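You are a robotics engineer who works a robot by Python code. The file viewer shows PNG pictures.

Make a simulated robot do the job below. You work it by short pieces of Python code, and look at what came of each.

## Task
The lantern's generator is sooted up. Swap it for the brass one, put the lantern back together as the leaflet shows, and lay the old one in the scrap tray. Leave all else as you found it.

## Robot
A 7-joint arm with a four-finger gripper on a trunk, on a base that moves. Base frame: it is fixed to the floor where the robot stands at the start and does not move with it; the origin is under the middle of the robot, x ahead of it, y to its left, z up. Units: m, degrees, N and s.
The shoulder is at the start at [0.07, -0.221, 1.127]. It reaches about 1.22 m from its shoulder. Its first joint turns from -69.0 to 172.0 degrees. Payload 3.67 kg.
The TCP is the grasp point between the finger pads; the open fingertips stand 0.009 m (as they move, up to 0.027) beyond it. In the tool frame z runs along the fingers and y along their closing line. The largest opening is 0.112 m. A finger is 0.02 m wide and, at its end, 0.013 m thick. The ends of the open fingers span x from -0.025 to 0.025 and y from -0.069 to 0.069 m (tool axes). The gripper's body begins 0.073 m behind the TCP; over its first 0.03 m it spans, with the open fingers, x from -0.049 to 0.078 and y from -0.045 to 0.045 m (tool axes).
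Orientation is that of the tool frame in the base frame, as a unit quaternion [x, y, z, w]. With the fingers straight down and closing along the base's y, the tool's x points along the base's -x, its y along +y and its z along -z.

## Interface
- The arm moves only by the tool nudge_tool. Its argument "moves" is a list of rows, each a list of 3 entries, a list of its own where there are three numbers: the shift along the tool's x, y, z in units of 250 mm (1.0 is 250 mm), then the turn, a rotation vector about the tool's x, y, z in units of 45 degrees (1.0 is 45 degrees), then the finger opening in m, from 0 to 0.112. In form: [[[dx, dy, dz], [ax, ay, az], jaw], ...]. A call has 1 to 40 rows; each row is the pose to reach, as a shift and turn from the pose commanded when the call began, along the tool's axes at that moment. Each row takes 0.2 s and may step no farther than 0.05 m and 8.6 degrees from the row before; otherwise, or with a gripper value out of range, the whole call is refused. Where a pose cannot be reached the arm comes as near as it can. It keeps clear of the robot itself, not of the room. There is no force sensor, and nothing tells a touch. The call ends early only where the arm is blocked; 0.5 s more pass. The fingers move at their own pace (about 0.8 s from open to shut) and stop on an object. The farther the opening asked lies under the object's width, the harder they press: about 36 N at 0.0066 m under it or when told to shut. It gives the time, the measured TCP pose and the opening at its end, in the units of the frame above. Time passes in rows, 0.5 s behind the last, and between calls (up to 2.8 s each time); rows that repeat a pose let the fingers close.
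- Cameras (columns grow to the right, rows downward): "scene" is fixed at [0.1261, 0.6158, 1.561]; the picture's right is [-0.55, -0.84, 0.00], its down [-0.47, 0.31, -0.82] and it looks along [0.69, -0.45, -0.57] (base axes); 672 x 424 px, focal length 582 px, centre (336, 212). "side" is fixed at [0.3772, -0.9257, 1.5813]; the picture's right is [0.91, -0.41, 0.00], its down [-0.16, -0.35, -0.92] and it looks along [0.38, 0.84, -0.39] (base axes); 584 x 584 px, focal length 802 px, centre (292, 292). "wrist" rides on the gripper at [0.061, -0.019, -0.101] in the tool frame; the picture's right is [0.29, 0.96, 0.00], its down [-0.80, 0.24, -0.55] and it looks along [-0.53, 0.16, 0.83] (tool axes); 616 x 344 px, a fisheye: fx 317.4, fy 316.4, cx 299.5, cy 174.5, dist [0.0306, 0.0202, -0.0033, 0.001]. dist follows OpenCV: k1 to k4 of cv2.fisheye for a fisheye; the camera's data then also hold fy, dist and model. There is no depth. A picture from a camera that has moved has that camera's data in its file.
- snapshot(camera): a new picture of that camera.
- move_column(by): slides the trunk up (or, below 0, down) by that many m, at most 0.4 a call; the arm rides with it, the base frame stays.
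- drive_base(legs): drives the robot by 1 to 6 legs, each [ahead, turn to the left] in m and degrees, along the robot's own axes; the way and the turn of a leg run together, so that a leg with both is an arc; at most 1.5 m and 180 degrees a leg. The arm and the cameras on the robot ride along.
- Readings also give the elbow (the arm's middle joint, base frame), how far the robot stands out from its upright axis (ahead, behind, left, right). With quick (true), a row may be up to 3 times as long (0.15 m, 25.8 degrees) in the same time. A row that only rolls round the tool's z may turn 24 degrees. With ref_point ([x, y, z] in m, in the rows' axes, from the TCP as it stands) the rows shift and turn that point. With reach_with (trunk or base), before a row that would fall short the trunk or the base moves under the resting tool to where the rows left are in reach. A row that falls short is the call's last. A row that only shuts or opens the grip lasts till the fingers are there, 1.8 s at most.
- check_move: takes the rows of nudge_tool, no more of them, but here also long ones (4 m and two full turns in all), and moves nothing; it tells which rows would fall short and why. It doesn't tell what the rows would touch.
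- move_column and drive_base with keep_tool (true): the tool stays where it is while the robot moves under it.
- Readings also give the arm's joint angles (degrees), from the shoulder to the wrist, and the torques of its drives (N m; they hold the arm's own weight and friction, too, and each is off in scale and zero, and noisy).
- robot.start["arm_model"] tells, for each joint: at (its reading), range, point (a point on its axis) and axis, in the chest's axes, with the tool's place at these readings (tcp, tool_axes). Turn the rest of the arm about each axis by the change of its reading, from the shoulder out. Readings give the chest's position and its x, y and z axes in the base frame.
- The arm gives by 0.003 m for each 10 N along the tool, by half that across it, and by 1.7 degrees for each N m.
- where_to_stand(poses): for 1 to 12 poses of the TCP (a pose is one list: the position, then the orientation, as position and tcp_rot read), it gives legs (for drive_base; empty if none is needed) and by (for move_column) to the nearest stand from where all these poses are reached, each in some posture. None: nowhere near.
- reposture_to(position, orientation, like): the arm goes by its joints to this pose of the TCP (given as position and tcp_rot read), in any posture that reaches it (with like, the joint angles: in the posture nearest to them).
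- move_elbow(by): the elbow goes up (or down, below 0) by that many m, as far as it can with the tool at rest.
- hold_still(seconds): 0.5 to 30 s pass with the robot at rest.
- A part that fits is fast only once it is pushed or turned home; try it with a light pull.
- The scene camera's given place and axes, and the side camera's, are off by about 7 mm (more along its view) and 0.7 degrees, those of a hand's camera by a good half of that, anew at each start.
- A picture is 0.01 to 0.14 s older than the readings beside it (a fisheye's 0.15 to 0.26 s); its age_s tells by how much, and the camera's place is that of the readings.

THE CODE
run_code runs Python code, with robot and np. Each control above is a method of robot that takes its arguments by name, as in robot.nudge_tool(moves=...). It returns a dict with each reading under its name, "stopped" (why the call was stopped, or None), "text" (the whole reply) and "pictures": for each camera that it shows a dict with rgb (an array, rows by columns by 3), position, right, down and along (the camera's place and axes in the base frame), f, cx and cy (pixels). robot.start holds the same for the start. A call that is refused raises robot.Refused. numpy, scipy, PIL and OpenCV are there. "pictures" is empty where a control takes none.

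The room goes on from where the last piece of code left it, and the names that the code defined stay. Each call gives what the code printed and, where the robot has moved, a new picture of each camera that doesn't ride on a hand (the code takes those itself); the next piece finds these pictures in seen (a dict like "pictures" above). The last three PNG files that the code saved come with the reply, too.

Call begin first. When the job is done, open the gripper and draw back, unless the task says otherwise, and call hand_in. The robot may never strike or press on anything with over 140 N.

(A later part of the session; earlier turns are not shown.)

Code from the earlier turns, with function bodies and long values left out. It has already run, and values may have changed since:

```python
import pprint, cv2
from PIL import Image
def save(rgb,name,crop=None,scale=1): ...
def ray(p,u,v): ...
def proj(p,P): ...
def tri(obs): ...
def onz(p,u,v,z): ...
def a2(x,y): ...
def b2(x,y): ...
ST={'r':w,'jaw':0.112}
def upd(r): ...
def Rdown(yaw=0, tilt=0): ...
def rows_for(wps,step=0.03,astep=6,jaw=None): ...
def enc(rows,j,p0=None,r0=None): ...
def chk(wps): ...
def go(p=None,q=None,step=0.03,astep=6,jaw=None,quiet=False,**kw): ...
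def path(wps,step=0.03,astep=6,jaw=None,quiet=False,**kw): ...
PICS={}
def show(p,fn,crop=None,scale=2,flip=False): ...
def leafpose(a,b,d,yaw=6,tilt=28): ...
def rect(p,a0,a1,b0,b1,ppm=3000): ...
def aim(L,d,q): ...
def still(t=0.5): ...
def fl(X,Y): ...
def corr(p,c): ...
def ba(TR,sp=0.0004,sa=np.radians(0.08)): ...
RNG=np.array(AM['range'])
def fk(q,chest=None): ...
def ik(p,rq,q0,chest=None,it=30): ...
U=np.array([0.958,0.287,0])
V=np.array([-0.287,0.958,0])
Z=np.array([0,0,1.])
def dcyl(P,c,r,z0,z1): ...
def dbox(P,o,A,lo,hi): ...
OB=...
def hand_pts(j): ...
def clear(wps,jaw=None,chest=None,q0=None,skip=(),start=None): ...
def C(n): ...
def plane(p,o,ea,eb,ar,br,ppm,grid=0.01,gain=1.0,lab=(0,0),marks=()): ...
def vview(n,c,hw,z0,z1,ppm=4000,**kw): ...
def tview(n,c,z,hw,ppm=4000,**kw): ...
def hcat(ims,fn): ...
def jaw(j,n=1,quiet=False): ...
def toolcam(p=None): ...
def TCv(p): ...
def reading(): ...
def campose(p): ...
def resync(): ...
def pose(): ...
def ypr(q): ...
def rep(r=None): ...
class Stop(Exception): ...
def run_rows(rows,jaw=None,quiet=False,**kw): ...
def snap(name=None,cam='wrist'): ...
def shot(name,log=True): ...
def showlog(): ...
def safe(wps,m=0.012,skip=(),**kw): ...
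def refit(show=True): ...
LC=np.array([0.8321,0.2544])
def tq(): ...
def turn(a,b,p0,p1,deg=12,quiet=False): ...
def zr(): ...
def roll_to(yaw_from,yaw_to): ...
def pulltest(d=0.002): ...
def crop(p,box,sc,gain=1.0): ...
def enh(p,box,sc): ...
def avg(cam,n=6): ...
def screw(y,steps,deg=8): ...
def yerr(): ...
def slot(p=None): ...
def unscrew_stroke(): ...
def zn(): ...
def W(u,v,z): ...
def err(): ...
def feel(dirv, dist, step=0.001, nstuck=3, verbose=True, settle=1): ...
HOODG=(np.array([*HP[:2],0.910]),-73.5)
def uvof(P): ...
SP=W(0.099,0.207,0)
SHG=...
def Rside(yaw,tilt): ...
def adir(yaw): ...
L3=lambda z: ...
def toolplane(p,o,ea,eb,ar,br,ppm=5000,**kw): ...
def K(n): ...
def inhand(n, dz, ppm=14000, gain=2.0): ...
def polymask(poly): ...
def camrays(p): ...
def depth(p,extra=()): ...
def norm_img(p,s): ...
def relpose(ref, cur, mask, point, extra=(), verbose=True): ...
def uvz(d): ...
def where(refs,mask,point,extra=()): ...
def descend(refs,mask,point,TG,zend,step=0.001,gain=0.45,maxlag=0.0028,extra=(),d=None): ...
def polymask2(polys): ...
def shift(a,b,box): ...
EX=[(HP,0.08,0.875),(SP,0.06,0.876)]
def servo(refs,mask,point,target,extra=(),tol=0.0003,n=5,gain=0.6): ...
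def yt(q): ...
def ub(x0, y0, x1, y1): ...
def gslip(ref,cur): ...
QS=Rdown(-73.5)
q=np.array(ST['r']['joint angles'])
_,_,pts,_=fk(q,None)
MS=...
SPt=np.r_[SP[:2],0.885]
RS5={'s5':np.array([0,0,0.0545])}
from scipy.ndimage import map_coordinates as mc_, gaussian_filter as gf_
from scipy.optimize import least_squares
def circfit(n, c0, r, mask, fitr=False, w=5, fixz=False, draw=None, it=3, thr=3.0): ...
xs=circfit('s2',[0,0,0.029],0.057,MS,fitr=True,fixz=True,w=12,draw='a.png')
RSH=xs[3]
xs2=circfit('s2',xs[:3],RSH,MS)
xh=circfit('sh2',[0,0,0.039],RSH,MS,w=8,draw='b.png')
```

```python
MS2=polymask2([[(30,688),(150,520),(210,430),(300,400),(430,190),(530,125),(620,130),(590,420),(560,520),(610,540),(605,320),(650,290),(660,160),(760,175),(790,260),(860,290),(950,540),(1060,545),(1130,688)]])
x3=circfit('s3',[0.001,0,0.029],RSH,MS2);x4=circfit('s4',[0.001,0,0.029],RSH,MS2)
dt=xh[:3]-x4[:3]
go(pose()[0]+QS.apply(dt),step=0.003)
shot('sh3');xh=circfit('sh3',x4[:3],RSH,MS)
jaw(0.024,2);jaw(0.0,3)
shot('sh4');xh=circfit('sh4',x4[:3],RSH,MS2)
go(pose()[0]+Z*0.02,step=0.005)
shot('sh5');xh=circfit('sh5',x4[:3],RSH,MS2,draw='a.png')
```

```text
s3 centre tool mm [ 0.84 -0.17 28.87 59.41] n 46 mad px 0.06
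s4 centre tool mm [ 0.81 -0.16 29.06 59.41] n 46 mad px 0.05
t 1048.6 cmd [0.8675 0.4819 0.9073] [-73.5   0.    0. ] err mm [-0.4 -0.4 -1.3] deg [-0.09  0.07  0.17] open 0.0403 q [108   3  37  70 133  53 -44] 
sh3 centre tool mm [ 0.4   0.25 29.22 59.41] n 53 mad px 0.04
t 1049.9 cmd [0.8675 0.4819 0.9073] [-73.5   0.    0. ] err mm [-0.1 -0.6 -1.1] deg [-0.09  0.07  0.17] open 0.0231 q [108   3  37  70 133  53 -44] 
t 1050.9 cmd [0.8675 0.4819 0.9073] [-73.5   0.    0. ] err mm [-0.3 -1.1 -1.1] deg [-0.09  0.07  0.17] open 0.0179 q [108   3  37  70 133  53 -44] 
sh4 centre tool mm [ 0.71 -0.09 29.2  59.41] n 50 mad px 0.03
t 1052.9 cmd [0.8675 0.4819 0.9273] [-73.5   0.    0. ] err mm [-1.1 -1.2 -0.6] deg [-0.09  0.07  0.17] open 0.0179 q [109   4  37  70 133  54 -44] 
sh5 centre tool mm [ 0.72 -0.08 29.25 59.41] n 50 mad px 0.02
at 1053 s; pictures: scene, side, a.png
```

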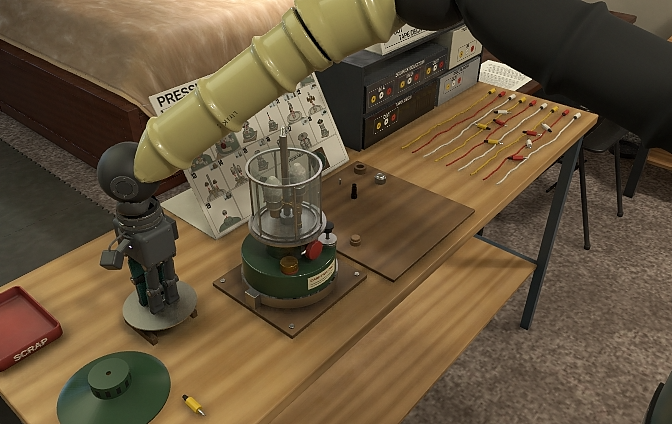

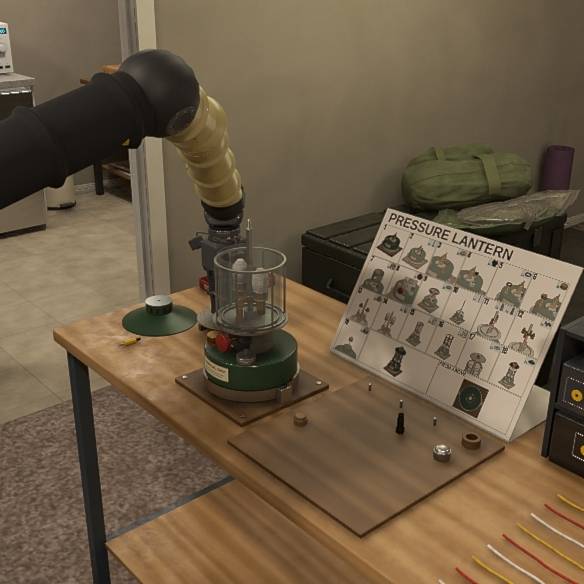

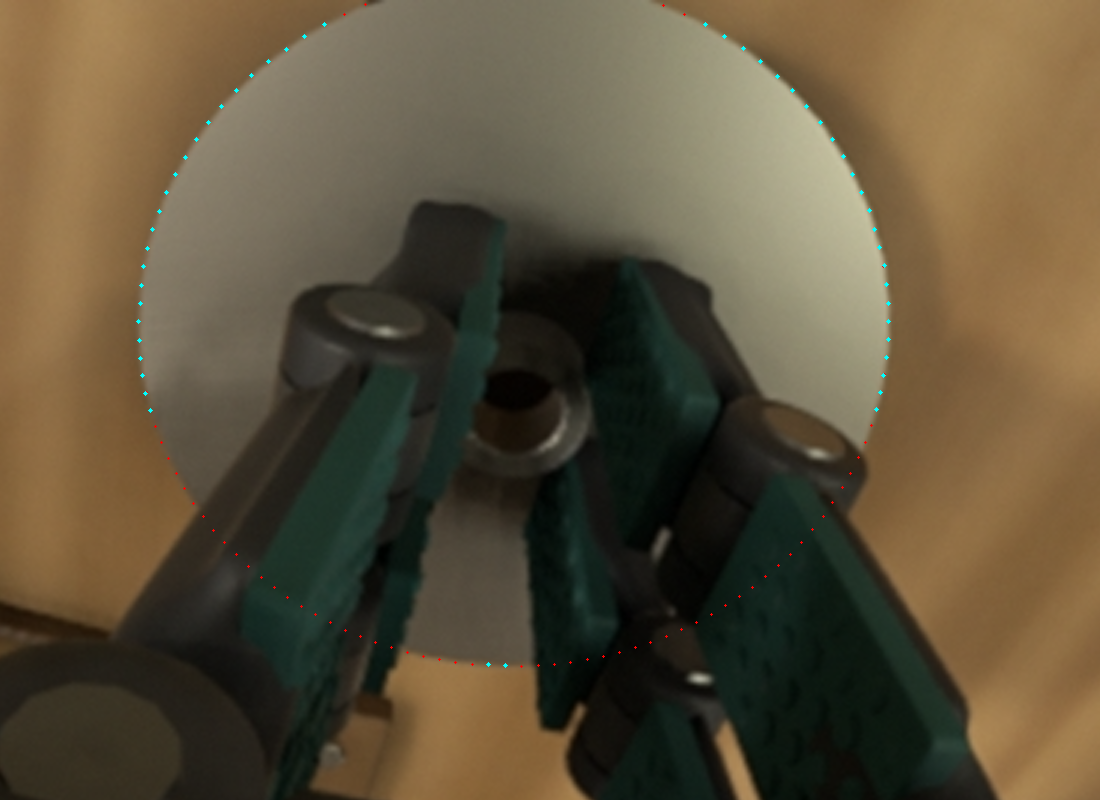

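```python
OB.pop('shT',None)
p4=PICS['s4']['cmd'][0]
safe([(np.r_[pose()[0][:2],1.25],QS),(np.r_[p4[:2],1.25],QS),(p4,QS)],m=0.012,step=0.025)
shot('sh6')
def discmask(n,x,grow=0.004):
    a=K(n);t,q=PICS[n]['cmd'];th=np.radians(np.arange(0,360,5.))
    uv=proj(a,t+q.apply(np.c_[x[0]+(x[3]+grow)*np.cos(th),x[1]+(x[3]+grow)*np.sin(th),np.full(len(th),x[2])]))
    m=np.full((344,616),255,np.uint8);cv2.fillPoly(m,[uv.astype(np.int32)],0);return m>0
MSH=MS2&discmask('s4',x4)
SB=L3(1.16)
x=relpose('s4','sh6',MSH,SB)
x23=relpose('s2','s3',MSH&MS,SB);x34=relpose('s3','s4',MSH,SB)
circfit('sh6',x4[:3],RSH,MS2)
hcat([crop(PICS['sh6'],(130,0,530,300),2.2),crop(PICS['s4'],(130,0,530,300),2.2)],'a.png')
```

```text
clear {'hand:top': 0.034} ikerr 0.0001 q [140.  27.  37.  94. 134.  70. -49.] elbow [ 0.56 -0.12  1.61]
t 1058.8 cmd [0.8331 0.2549 1.24  ] [-73.5   0.    0. ] err mm [-2.5  0.3 -1.6] deg [-0.09  0.07  0.17] open 0.0179 q [140  27  37  94 135  69 -49] 
rel uvz mm [-0.82  1.39 -1.55] rot uvz deg [-0.09  0.13  0.06] res 0.0037
rel uvz mm [0.52 0.09 7.3 ] rot uvz deg [-0.05 -0.03 -0.09] res 0.0045
rel uvz mm [-4.25  4.65 75.35] rot uvz deg [-0.58 -1.53 -0.49] res 0.0192
sh6 centre tool mm [ 0.68 -0.11 29.43 59.41] n 48 mad px 0.05
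at 1059 s; pictures: scene, side, a.png
```

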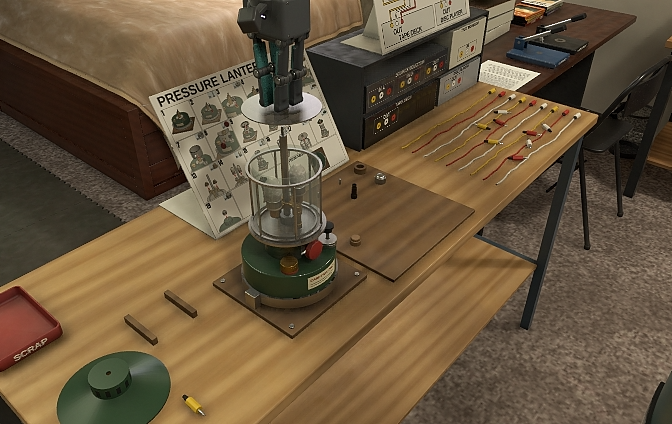

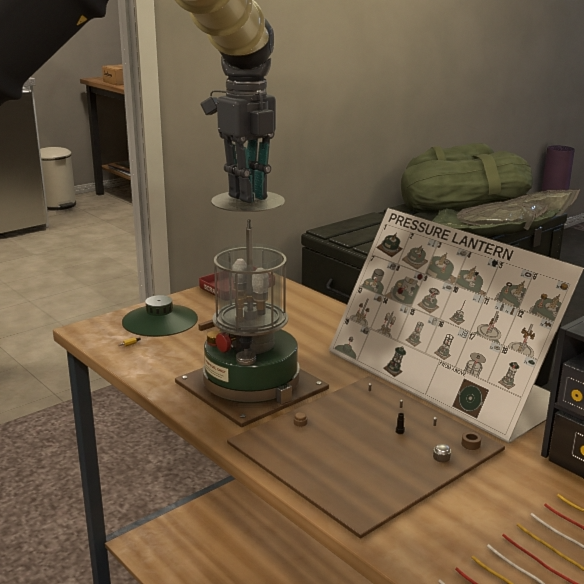

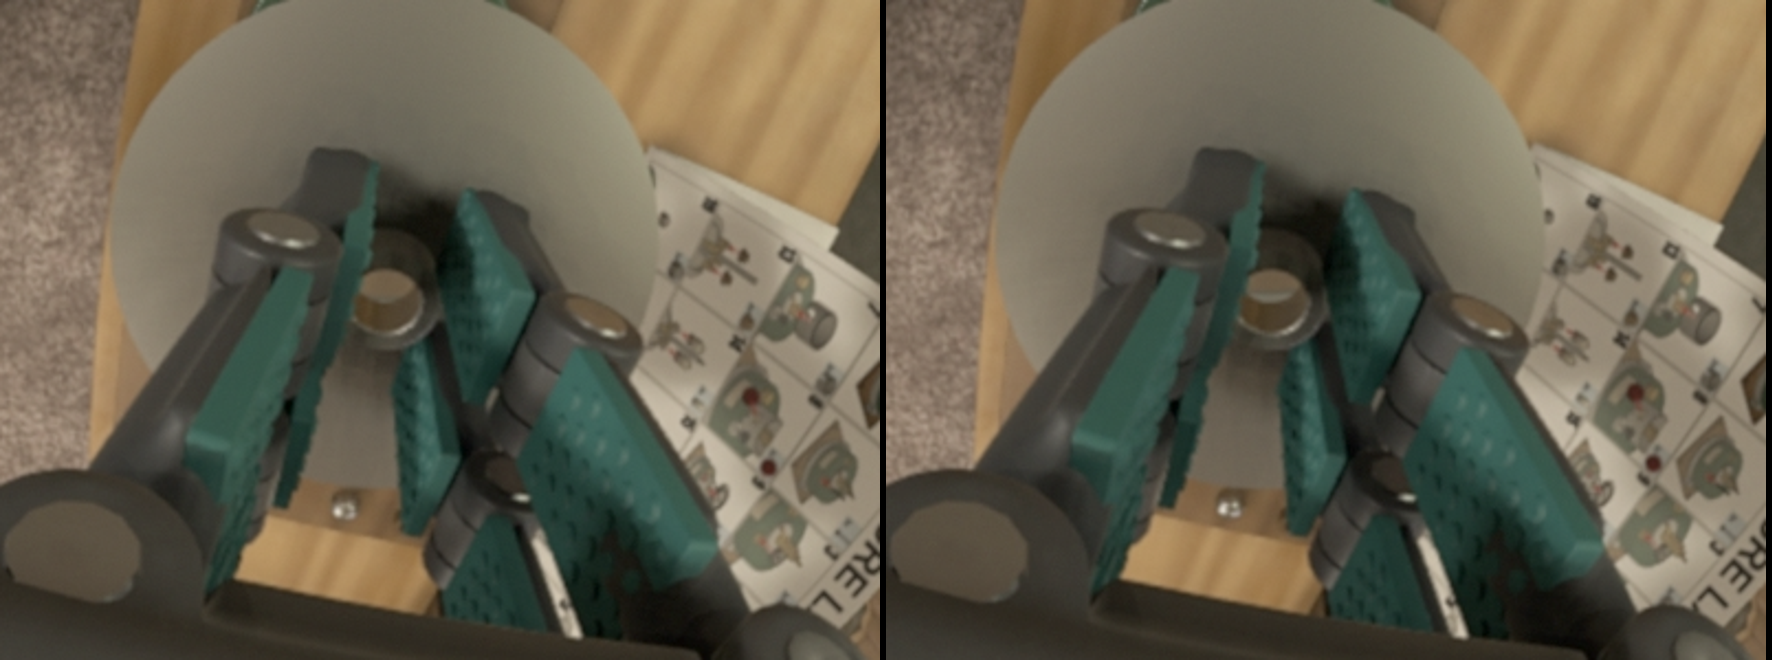

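```python
R4={'s4':np.array([0,0,0.0935])}
d=servo(R4,MSH,SB,[0,0,0.0935],n=3)
go(pose()[0]-Z*0.028,step=0.008)
d=where(R4,MSH,SB)
go(pose()[0]-Z*0.016,step=0.003)
d=where(R4,MSH,SB)
shot('sh7');circfit('sh7',x4[:3],RSH,MS2)
hcat([crop(PICS['sh7'],(265,95,345,205),7,1.5),crop(PICS['s4'],(265,95,345,205),7,1.5),crop(PICS['s3'],(265,95,345,205),7,1.5)],'a.png')
```

```text
cmd [   1.1     0.19 1240.  ] true rel [-0.98  1.44 92.16] via s4
  cmd [   1.69   -0.67 1240.8 ] true rel [-0.03  0.22 93.62] via s4
t 1062.1 cmd [0.8339 0.2542 1.2128] [-73.5   0.    0. ] err mm [-0.9 -0.2  0.5] deg [0.07 0.09 0.01] open 0.0179 q [138  27  36  95 134  67 -49] 
  cmd [   1.69   -0.67 1212.8 ] true rel [ 0.56  0.05 65.53] via s4
t 1064.0 cmd [0.8339 0.2542 1.1968] [-73.5   0.    0. ] err mm [-2.6  0.1 -0.9] deg [-0.09  0.07  0.17] open 0.0179 q [138  27  36  96 133  66 -48] 
  cmd [   1.69   -0.67 1196.8 ] true rel [-0.2   0.12 50.32] via s4
sh7 centre tool mm [ 0.7  -0.09 29.31 59.41] n 49 mad px 0.02
at 1065 s; pictures: scene, side, a.png
```

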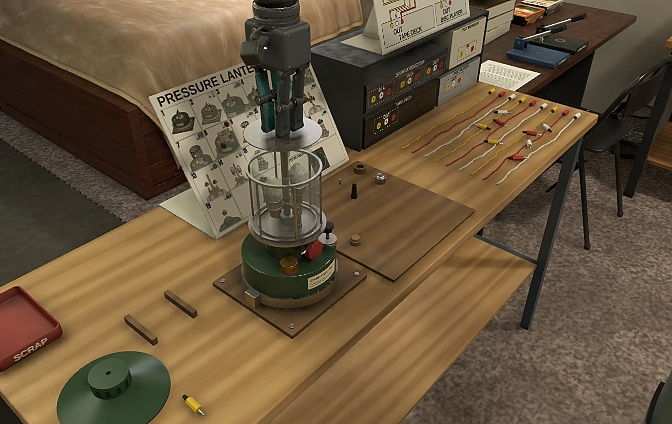

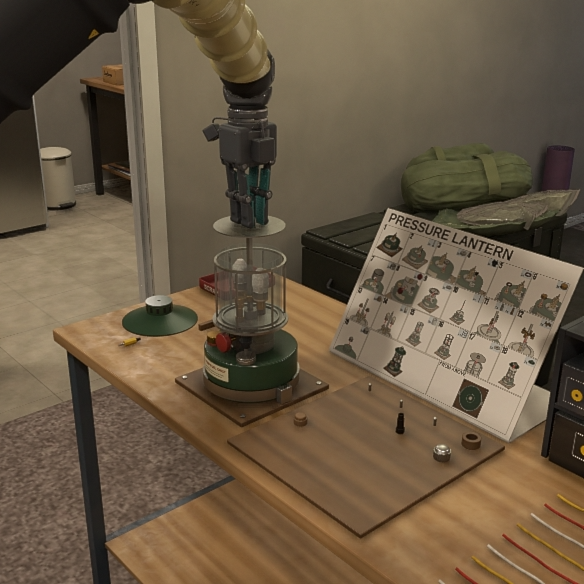

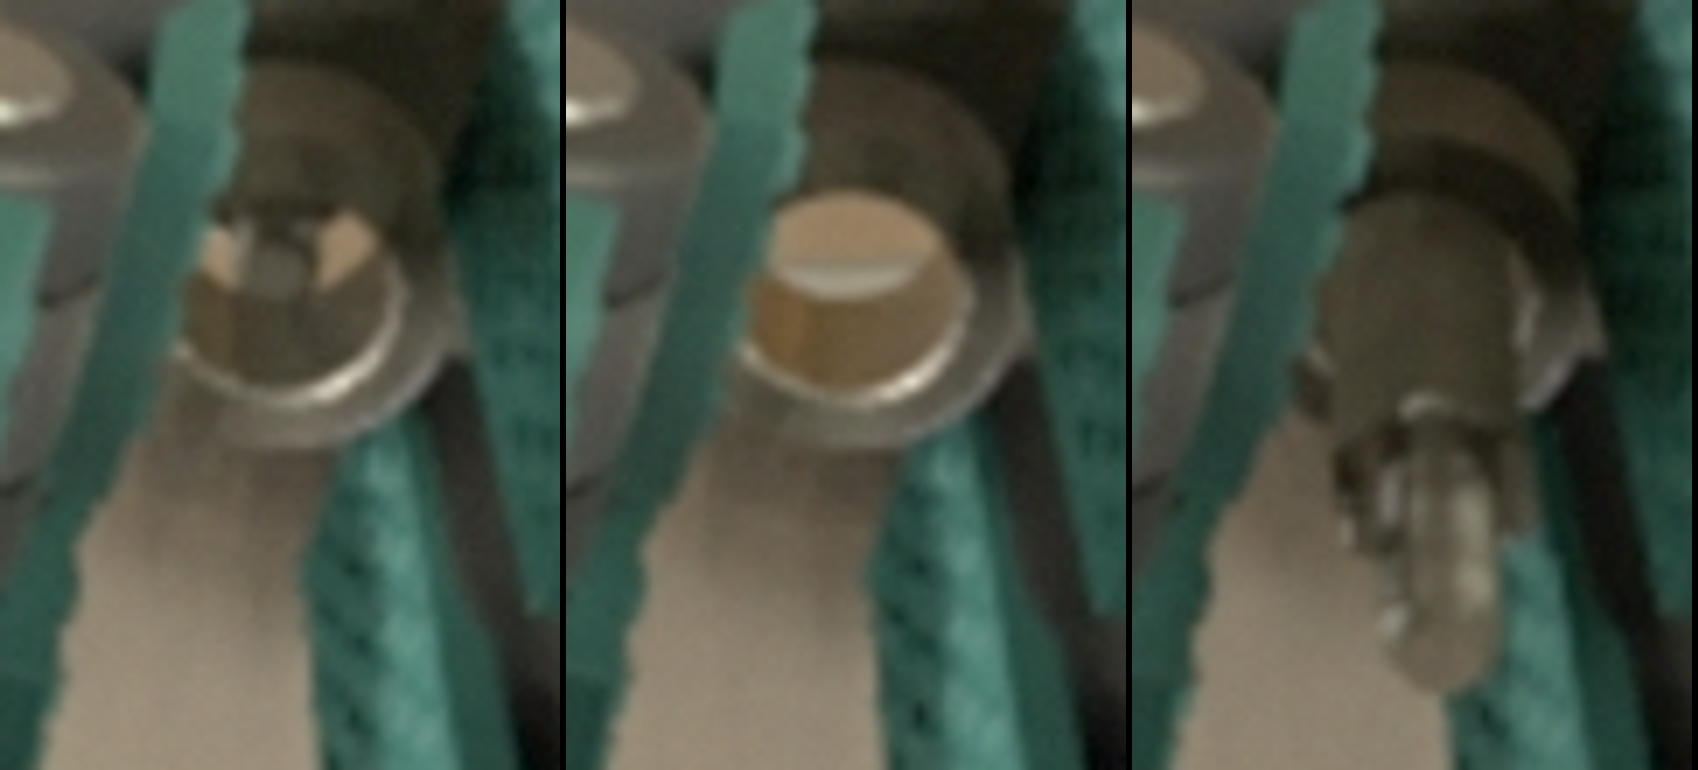

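```python
R4={'sh7':d.copy()}
def sdesc(R_,zend,step,mask,cm,c0,rr,pt,TG=np.zeros(3),gain=0.4,maxlag=0.002,maxslip=0.0008):
    import io,contextlib
    def meas():
        shot('tmp',False);n=min(R_,key=lambda n:abs(PICS[n]['cmd'][0][2]-pose()[0][2]))
        d=R_[n]+relpose(n,'tmp',mask,pt,verbose=False)[:3]
        with contextlib.redirect_stdout(io.StringIO()): c=circfit('tmp',c0[:3],rr,cm)
        print(uvz(pose()[0]-L3(0)),'true',uvz(d),'part',np.round(c[:3]*1e3,2));return d,c
    d,c1=meas();off=pose()[0][2]-d[2]
    while d[2]>zend:
        e=TG-d;e[2]=0;go(pose()[0]+gain*e-Z*step,quiet=True);d,c=meas()
        lag=d[2]-(pose()[0][2]-off)
        if lag>maxlag or abs(c[2]-c1[2])>maxslip: print('BLOCKED lag',round(lag*1e3,1),'slip',round((c[2]-c1[2])*1e3,1));break
    return d
d=sdesc(R4,0.036,0.0013,MSH,MS2,xh,RSH,SB)
shot('sh8')
hcat([crop(PICS['sh8'],(265,95,345,205),7,1.5),crop(PICS['s3'],(265,95,345,205),7,1.5)],'a.png')
```

```text
[   1.69   -0.67 1196.8 ] true [-0.21  0.1  50.31] part [ 0.7  -0.1  29.37]
[   1.77   -0.71 1195.5 ] true [ 0.17  0.13 48.81] part [ 0.69 -0.12 29.39]
[   1.7    -0.76 1194.2 ] true [-0.11  0.05 47.87] part [ 0.7  -0.13 29.41]
[   1.75   -0.79 1192.9 ] true [ 0.06 -0.16 46.63] part [ 0.71 -0.11 29.41]
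[   1.72   -0.72 1191.6 ] true [-0.47  0.08 45.27] part [ 0.71 -0.11 29.4 ]
[   1.91   -0.75 1190.3 ] true [ 0.28 -0.1  44.37] part [ 0.71 -0.12 29.37]
[   1.8    -0.71 1189.  ] true [ 0.18 -0.19 43.16] part [ 0.7  -0.11 29.32]
[   1.73   -0.64 1187.7 ] true [-0.17 -0.17 41.83] part [ 0.69 -0.11 29.31]
[   1.79   -0.57 1186.4 ] true [ 0.03 -0.33 40.26] part [ 0.7  -0.1  29.32]
[   1.78   -0.44 1185.1 ] true [ 0.39  0.   39.67] part [ 0.69 -0.1  29.3 ]
[   1.63   -0.44 1183.8 ] true [ 0.06  0.55 37.88] part [ 0.71 -0.09 29.3 ]
[   1.61   -0.66 1182.5 ] true [-0.04  0.27 37.02] part [ 0.72 -0.09 29.27]
[   1.62   -0.76 1181.2 ] true [-0.54 -0.59 35.46] part [ 0.71 -0.1  29.29]
at 1079 s; pictures: scene, side, a.png
```

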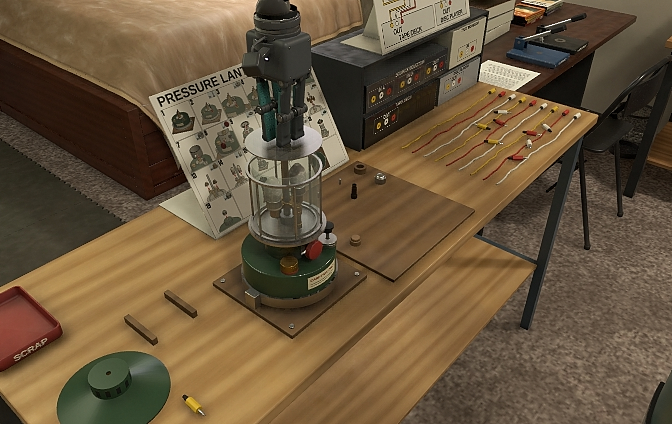

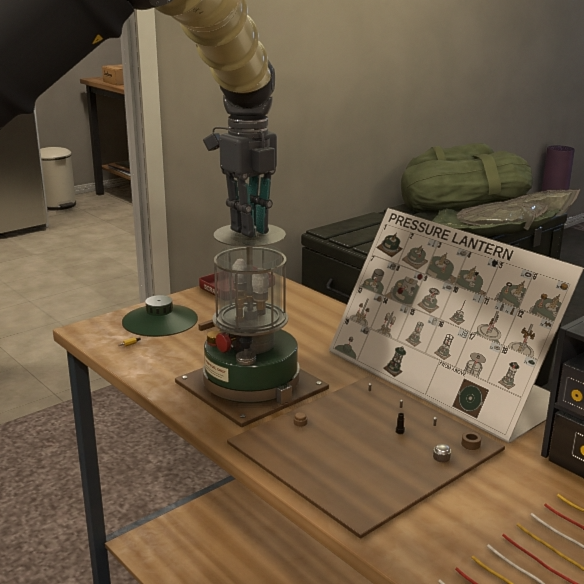

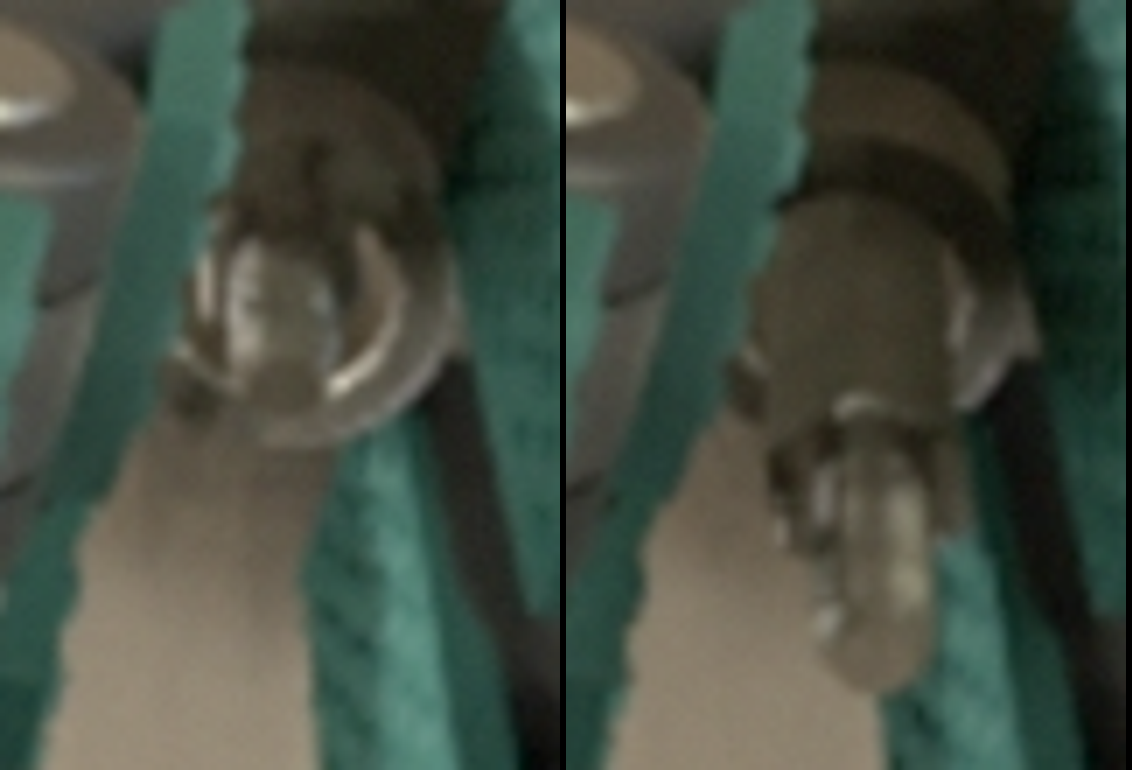

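```python
go(pose()[0]+U*0.0002+V*0.0002-Z*0.027,step=0.003)
RS3={'s3':x23[:3].copy()}
TGS=np.r_[x23[:2],0]
d=sdesc(RS3,-0.003,0.0012,MSH,MS2,xh,RSH,L3(1.12),TG=TGS,gain=0.3,maxlag=0.0017)
rep()
```

```text
t 1080.9 cmd [0.834  0.2544 1.1542] [-73.5   0.    0. ] err mm [-2.   0.1  0.3] deg [0.07 0.09 0.17] open 0.0179 q [136  26  34  97 132  62 -48] 
[   1.82   -0.56 1154.2 ] true [ 1.48 -0.03  6.6 ] part [ 0.69 -0.09 29.17]
[   1.53   -0.53 1153.  ] true [ 1.32 -0.03  5.09] part [ 0.72 -0.09 29.16]
[   1.29   -0.49 1151.8 ] true [ 1.31 -0.1   4.06] part [ 0.75 -0.1  29.2 ]
[   1.05   -0.43 1150.6 ] true [ 1.26 -0.18  2.59] part [ 0.74 -0.08 29.15]
[   0.83   -0.35 1149.4 ] true [0.67 0.31 0.95] part [ 0.73 -0.07 29.11]
[   0.78   -0.42 1148.2 ] true [ 0.92 -0.2   0.25] part [ 0.79 -0.06 29.11]
[   0.66   -0.33 1147.  ] true [0.41 0.37 0.21] part [ 0.75 -0.07 29.13]
[   0.69   -0.42 1145.8 ] true [0.43 0.34 0.22] part [ 0.78 -0.08 29.23]
BLOCKED lag 2.0 slip 0.1
t 1088.7 cmd [0.8329 0.2542 1.1458] [-73.5   0.    0. ] err mm [-2.6 -0.8  1.3] deg [-0.09  0.07  0.17] open 0.0179 q [135  26  34  97 131  61 -47]
at 1089 s; pictures: scene, side
```

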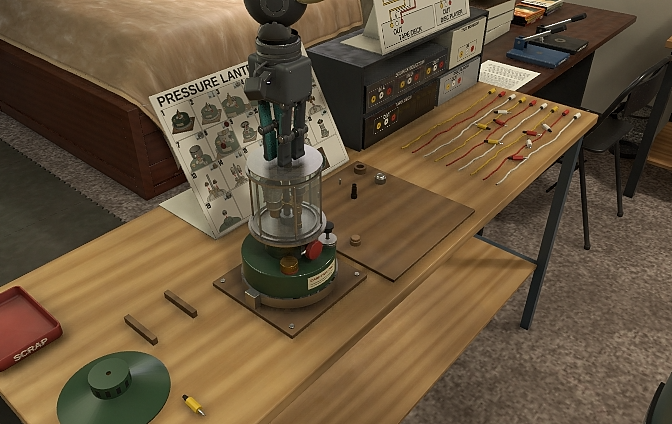

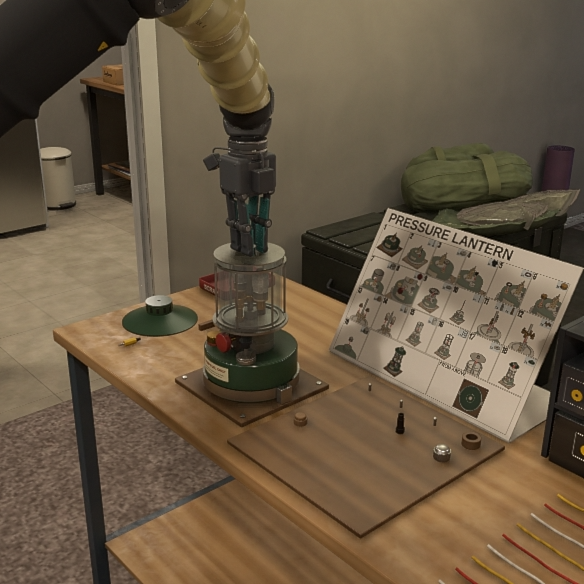

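```python
go(pose()[0]+Z*0.0018,quiet=True)
jaw(0.022,2);jaw(0.04,2)
shot('sh9');circfit('sh9',xs2[:3],RSH,MS);relpose('s2','sh9',MSH&MS,L3(1.12))
hcat([crop(PICS['sh9'],(180,40,460,240),3.1),crop(PICS['s2'],(180,40,460,240),3.1)],'a.png')
jaw(0.052,2)
go(np.r_[pose()[0][:2],1.168],step=0.008);shot('hs168')
go(np.r_[pose()[0][:2],1.182],step=0.008);shot('hs182')
go(np.r_[pose()[0][:2],1.200],step=0.008);shot('hs200')
hcat([crop(PICS[n],(275,115,345,185),8,1.3) for n in ('hs168','hs182','h3')],'b.png')
hcat([crop(PICS[n],(275,115,345,185),8,1.8) for n in ('h4','h0','h1')],'c.png')
go(np.r_[pose()[0][:2],1.24],step=0.02)
```

```text
t 1089.9 cmd [0.8329 0.2542 1.1476] [-73.5   0.    0. ] err mm [-1.1 -0.2 -0.4] deg [0.07 0.09 0.17] open 0.0221 q [135  26  34  98 131  61 -47] 
t 1090.7 cmd [0.8329 0.2542 1.1476] [-73.5   0.    0. ] err mm [-1.5  0.1 -0.7] deg [0.07 0.09 0.17] open 0.04 q [135  26  34  98 131  61 -47] 
sh9 centre tool mm [ 0.6   0.27 28.29 59.41] n 44 mad px 0.23
rel uvz mm [ 0.23 -0.05 -0.52] rot uvz deg [-0.02  0.11  0.08] res 0.0031
t 1092.0 cmd [0.8329 0.2542 1.1476] [-73.5   0.    0. ] err mm [-1.1 -0.3 -0. ] deg [0.07 0.09 0.17] open 0.0523 q [135  27  34  98 131  61 -47] 
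t 1093.0 cmd [0.8329 0.2542 1.168 ] [-73.5   0.    0. ] err mm [-3.7 -0.9 -1.5] deg [0.07 0.09 0.17] open 0.0523 q [136  27  35  97 132  63 -47] 
t 1094.4 cmd [0.8329 0.2542 1.182 ] [-73.5   0.    0. ] err mm [-1.8 -1.2 -1.3] deg [0.07 0.09 0.17] open 0.0523 q [137  27  36  97 132  64 -48] 
t 1095.8 cmd [0.8329 0.2542 1.2   ] [-73.5   0.    0. ] err mm [-1.4 -1.5 -2.1] deg [0.07 0.09 0.17] open 0.0523 q [138  27  36  96 133  66 -49] 
t 1097.3 cmd [0.8329 0.2542 1.24  ] [-73.5   0.    0. ] err mm [-1.9 -0.2  0.6] deg [0.07 0.09 0.17] open 0.0523 q [140  27  37  94 135  69 -49]
at 1097 s; pictures: scene, side, a.png, b.png, c.png
```

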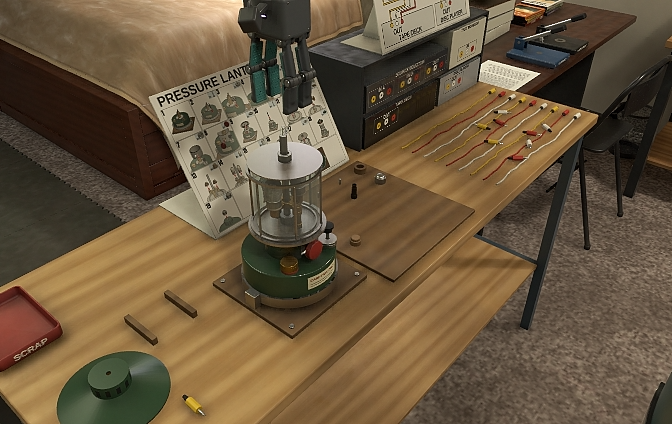

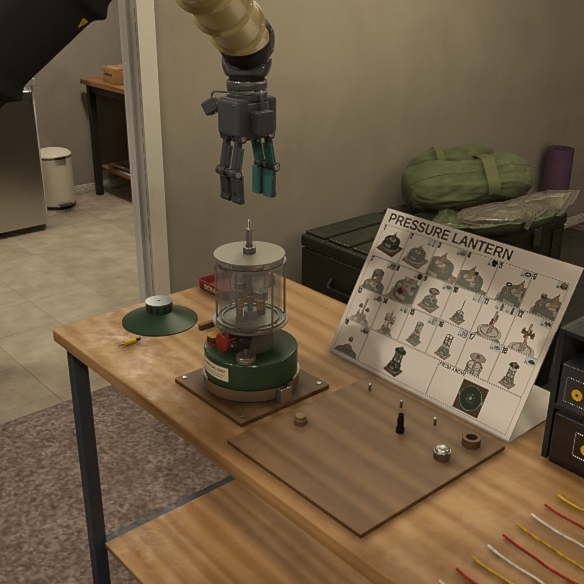

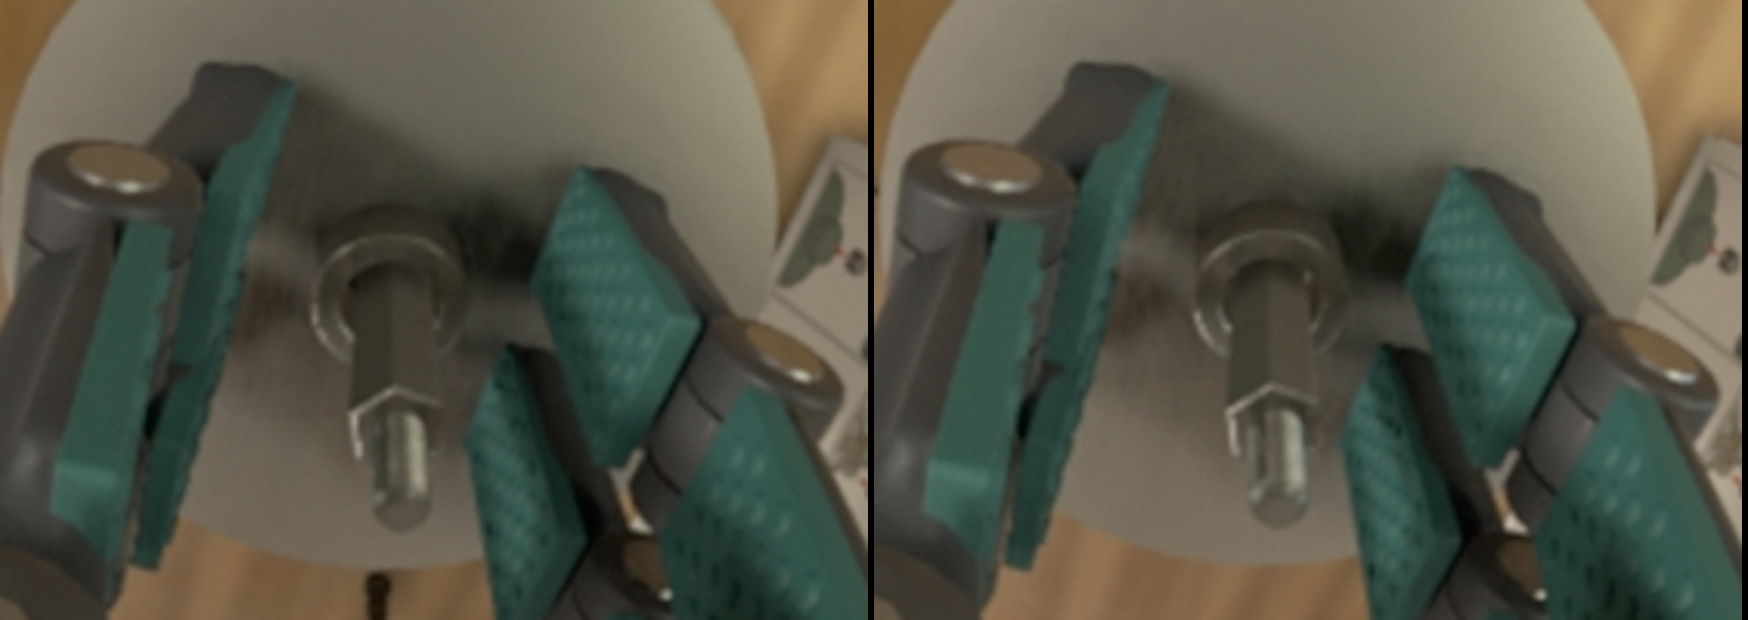

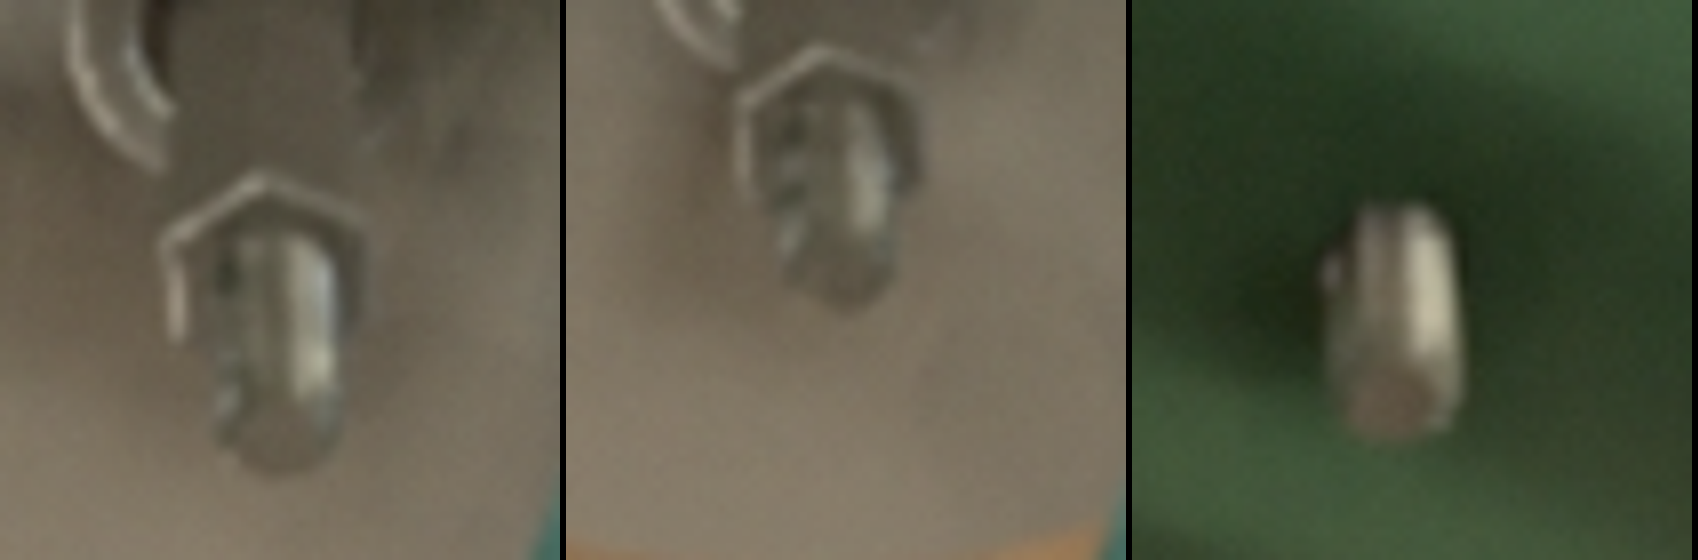

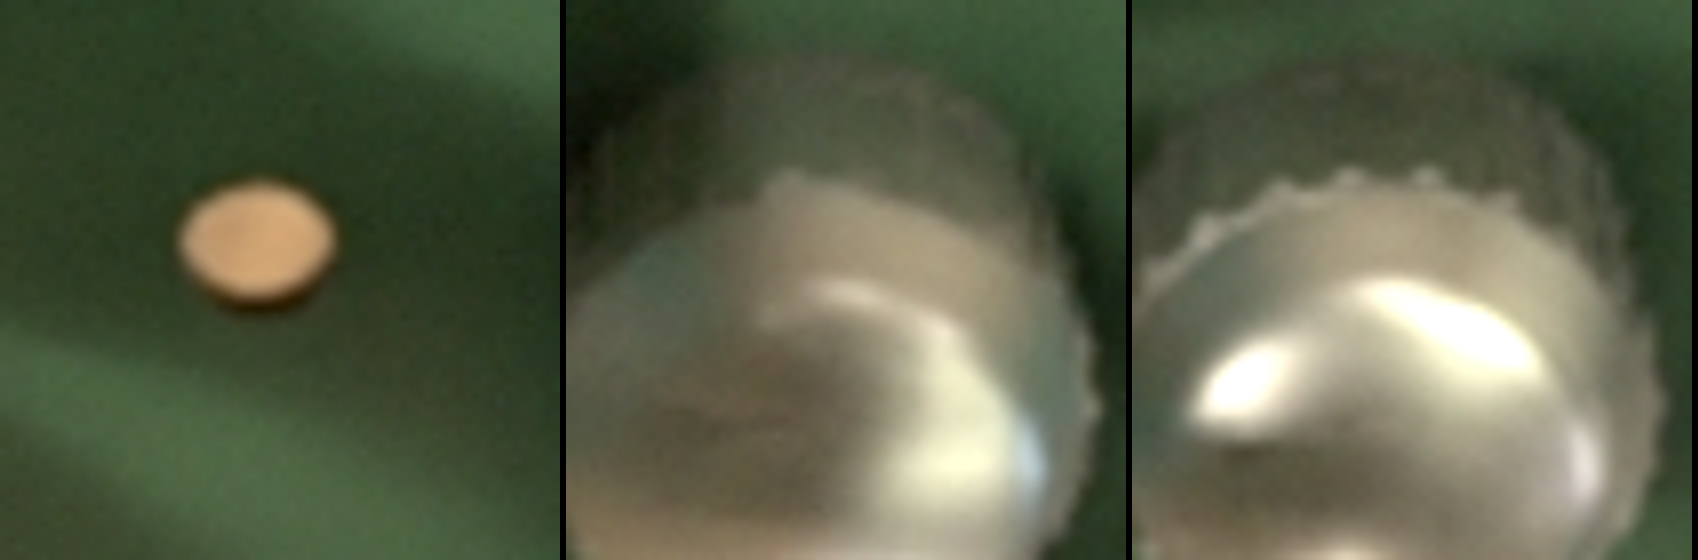

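```python
OB['globe']=lambda P:np.minimum(dcyl(P,LC,0.069,0.9,1.003),dcyl(P,LC,0.062,1.0,1.122))
ph5=PICS['h5']['cmd'][0]
jaw(0.08,1)
wps=[(W(0.02,0.2,1.22),QS),(np.r_[ph5[:2],1.1],QS),(ph5,QS)]
clear(wps+[(HOODG[0],QS)],skip=('hoodT',))
chk(wps+[(HOODG[0],QS)])
safe(wps,m=0.03)
shot('hd0')
hcat([crop(PICS['hd0'],(100,0,560,300),2),crop(PICS['h5'],(100,0,560,300),2)],'a.png')
hcat([crop(PICS['h3'],(100,0,560,300),2),crop(PICS['h4'],(100,0,560,300),2)],'b.png')
clear([(HOODG[0],QS)],skip=('hoodT',))
```

```text
t 1097.9 cmd [0.8329 0.2542 1.24  ] [-73.5   0.    0. ] err mm [-3.  -0.1 -1.4] deg [0.07 0.09 0.17] open 0.0799 q [140  27  37  94 135  69 -49] 
clear {'hand:table': 0.026} ikerr 0.0 q [110.  -7.  38.  72. 135.  52. -34.] elbow [0.62 0.23 1.41]
every row is in reach
clear {'hand:hoodT': 0.044} ikerr 0.0 q [114.  -6.  40.  73. 137.  55. -34.] elbow [0.61 0.21 1.45]
t 1102.3 cmd [0.757  0.5921 0.97  ] [-73.5   0.    0. ] err mm [-2.7 -1.1 -1.3] deg [0.07 0.09 0.17] open 0.0799 q [114  -6  40  74 137  54 -35] 
clear {'hand:table': 0.026} ikerr 0.0 q [110.  -7.  38.  72. 136.  51. -34.] elbow [0.61 0.23 1.41]
at 1103 s; pictures: scene, side, a.png, b.png
```

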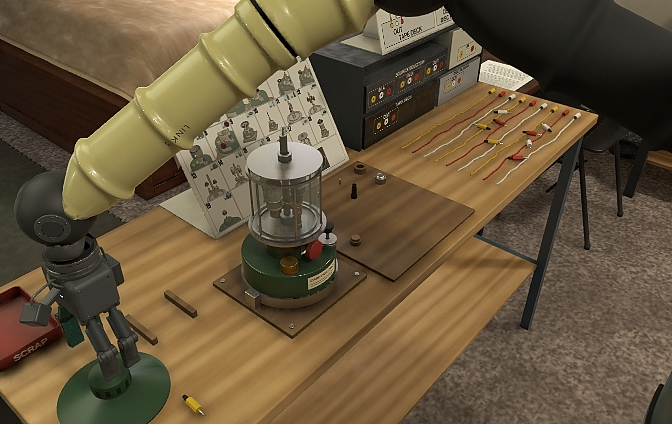

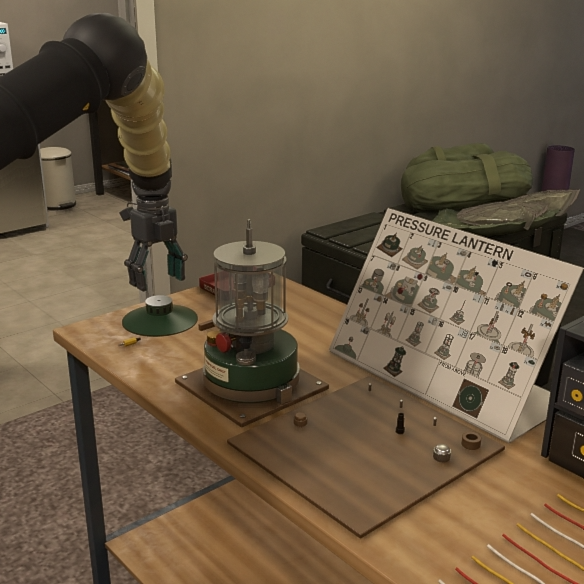

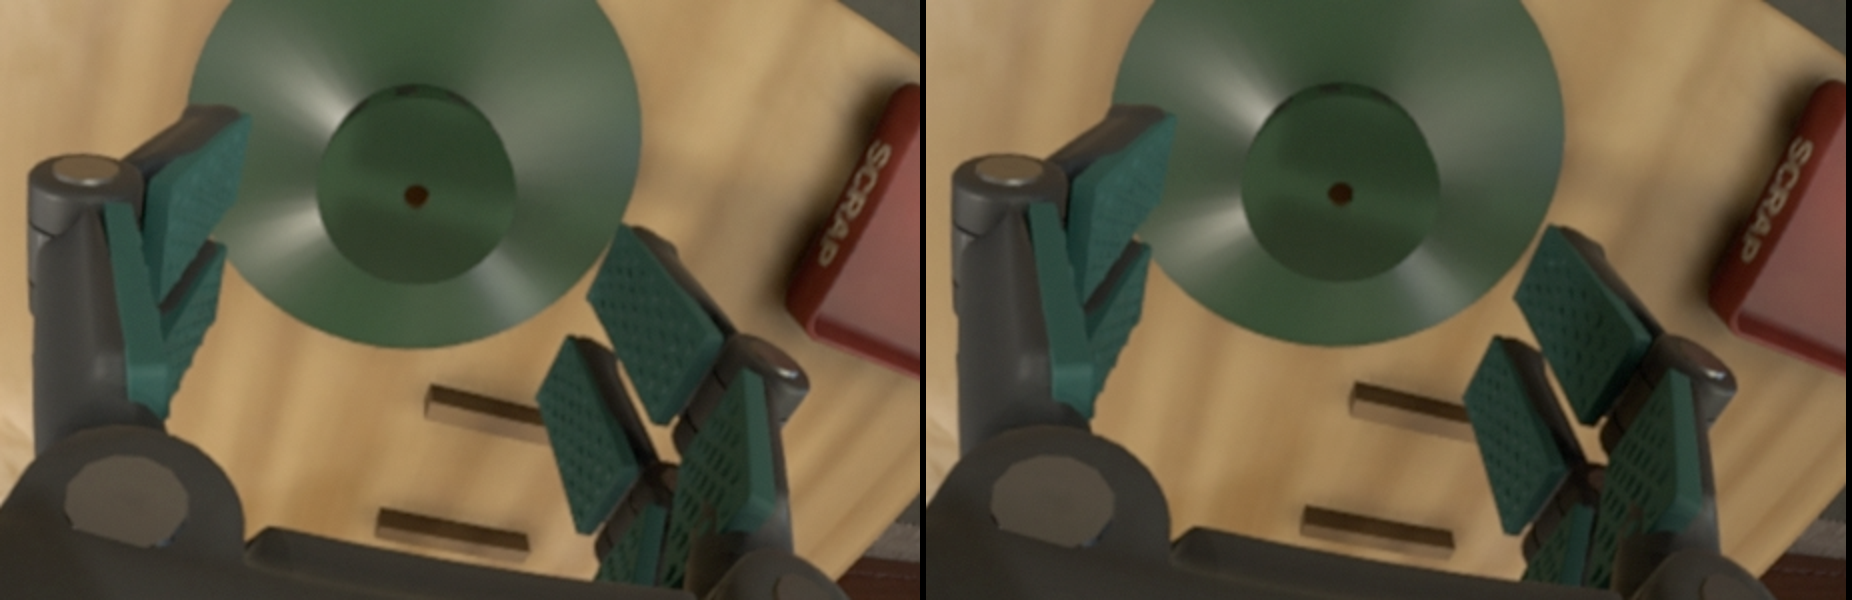

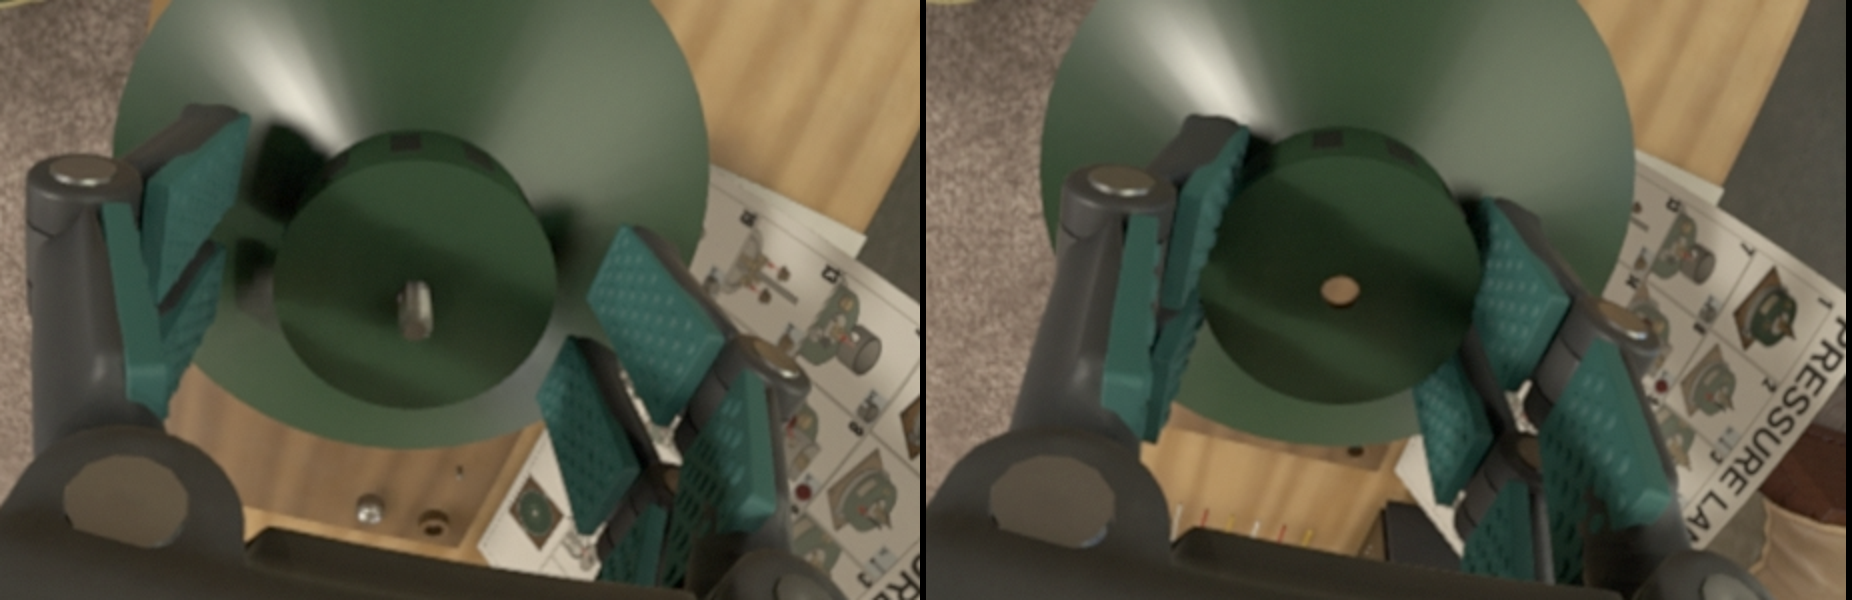

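```python
MH80=polymask2([[(30,688),(150,520),(210,430),(215,400),(215,150),(380,90),(465,100),(440,330),(370,430),(450,520),(720,540),(725,380),(765,320),(775,280),(810,210),(900,230),(1020,360),(1010,540),(1060,545),(1130,688)]])
MH52=polymask2([[(30,688),(150,520),(210,430),(285,400),(325,170),(440,100),(540,110),(500,300),(450,520),(690,540),(680,380),(740,300),(745,185),(810,195),(945,320),(970,540),(1060,545),(1130,688)]])
y3=circfit('h3',[0,0,0.049],0.077,MH80,fitr=True,fixz=True,w=12,draw='a.png');RH=y3[3]
y4=circfit('h4',y3[:3],RH,MH52,draw='b.png')
y0=circfit('hd0',y3[:3]+[0,0,0.06],RH,MH80,w=10)
dt=y0[:3]-y4[:3];print(dt)
go(pose()[0]+QS.apply(dt)+Z*0.006,step=0.01)
shot('hd1');y1=circfit('hd1',y4[:3]+[0,0,0.006],RH,MH80)
go(pose()[0]+QS.apply(y1[:3]-y4[:3]),step=0.004)
shot('hd2');y1=circfit('hd2',y4[:3],RH,MH80)
```

```text
h3 centre tool mm [ 1.91  0.13 49.   80.61] n 44 mad px 0.04
h4 centre tool mm [ 2.41  0.31 50.07 80.61] n 45 mad px 0.02
hd0 centre tool mm [  1.99   1.87 108.91  80.61] n 57 mad px 0.01
[-0.0004  0.0016  0.0588]
t 1104.5 cmd [0.7586 0.5921 0.9172] [-73.5   0.    0. ] err mm [-0.  -0.3 -1.6] deg [0.07 0.09 0.17] open 0.0799 q [110  -7  39  72 135  52 -34] 
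hd1 centre tool mm [ 2.4  -1.38 54.   80.61] n 47 mad px 0.03
t 1105.7 cmd [0.757  0.5916 0.9132] [-73.5   0.    0. ] err mm [-1.5  0.1 -2.3] deg [0.07 0.09 0.17] open 0.0799 q [110  -7  39  72 135  52 -34] 
hd2 centre tool mm [ 1.72  0.56 50.16 80.61] n 45 mad px 0.01
at 1106 s; pictures: scene, side, a.png, b.png
```

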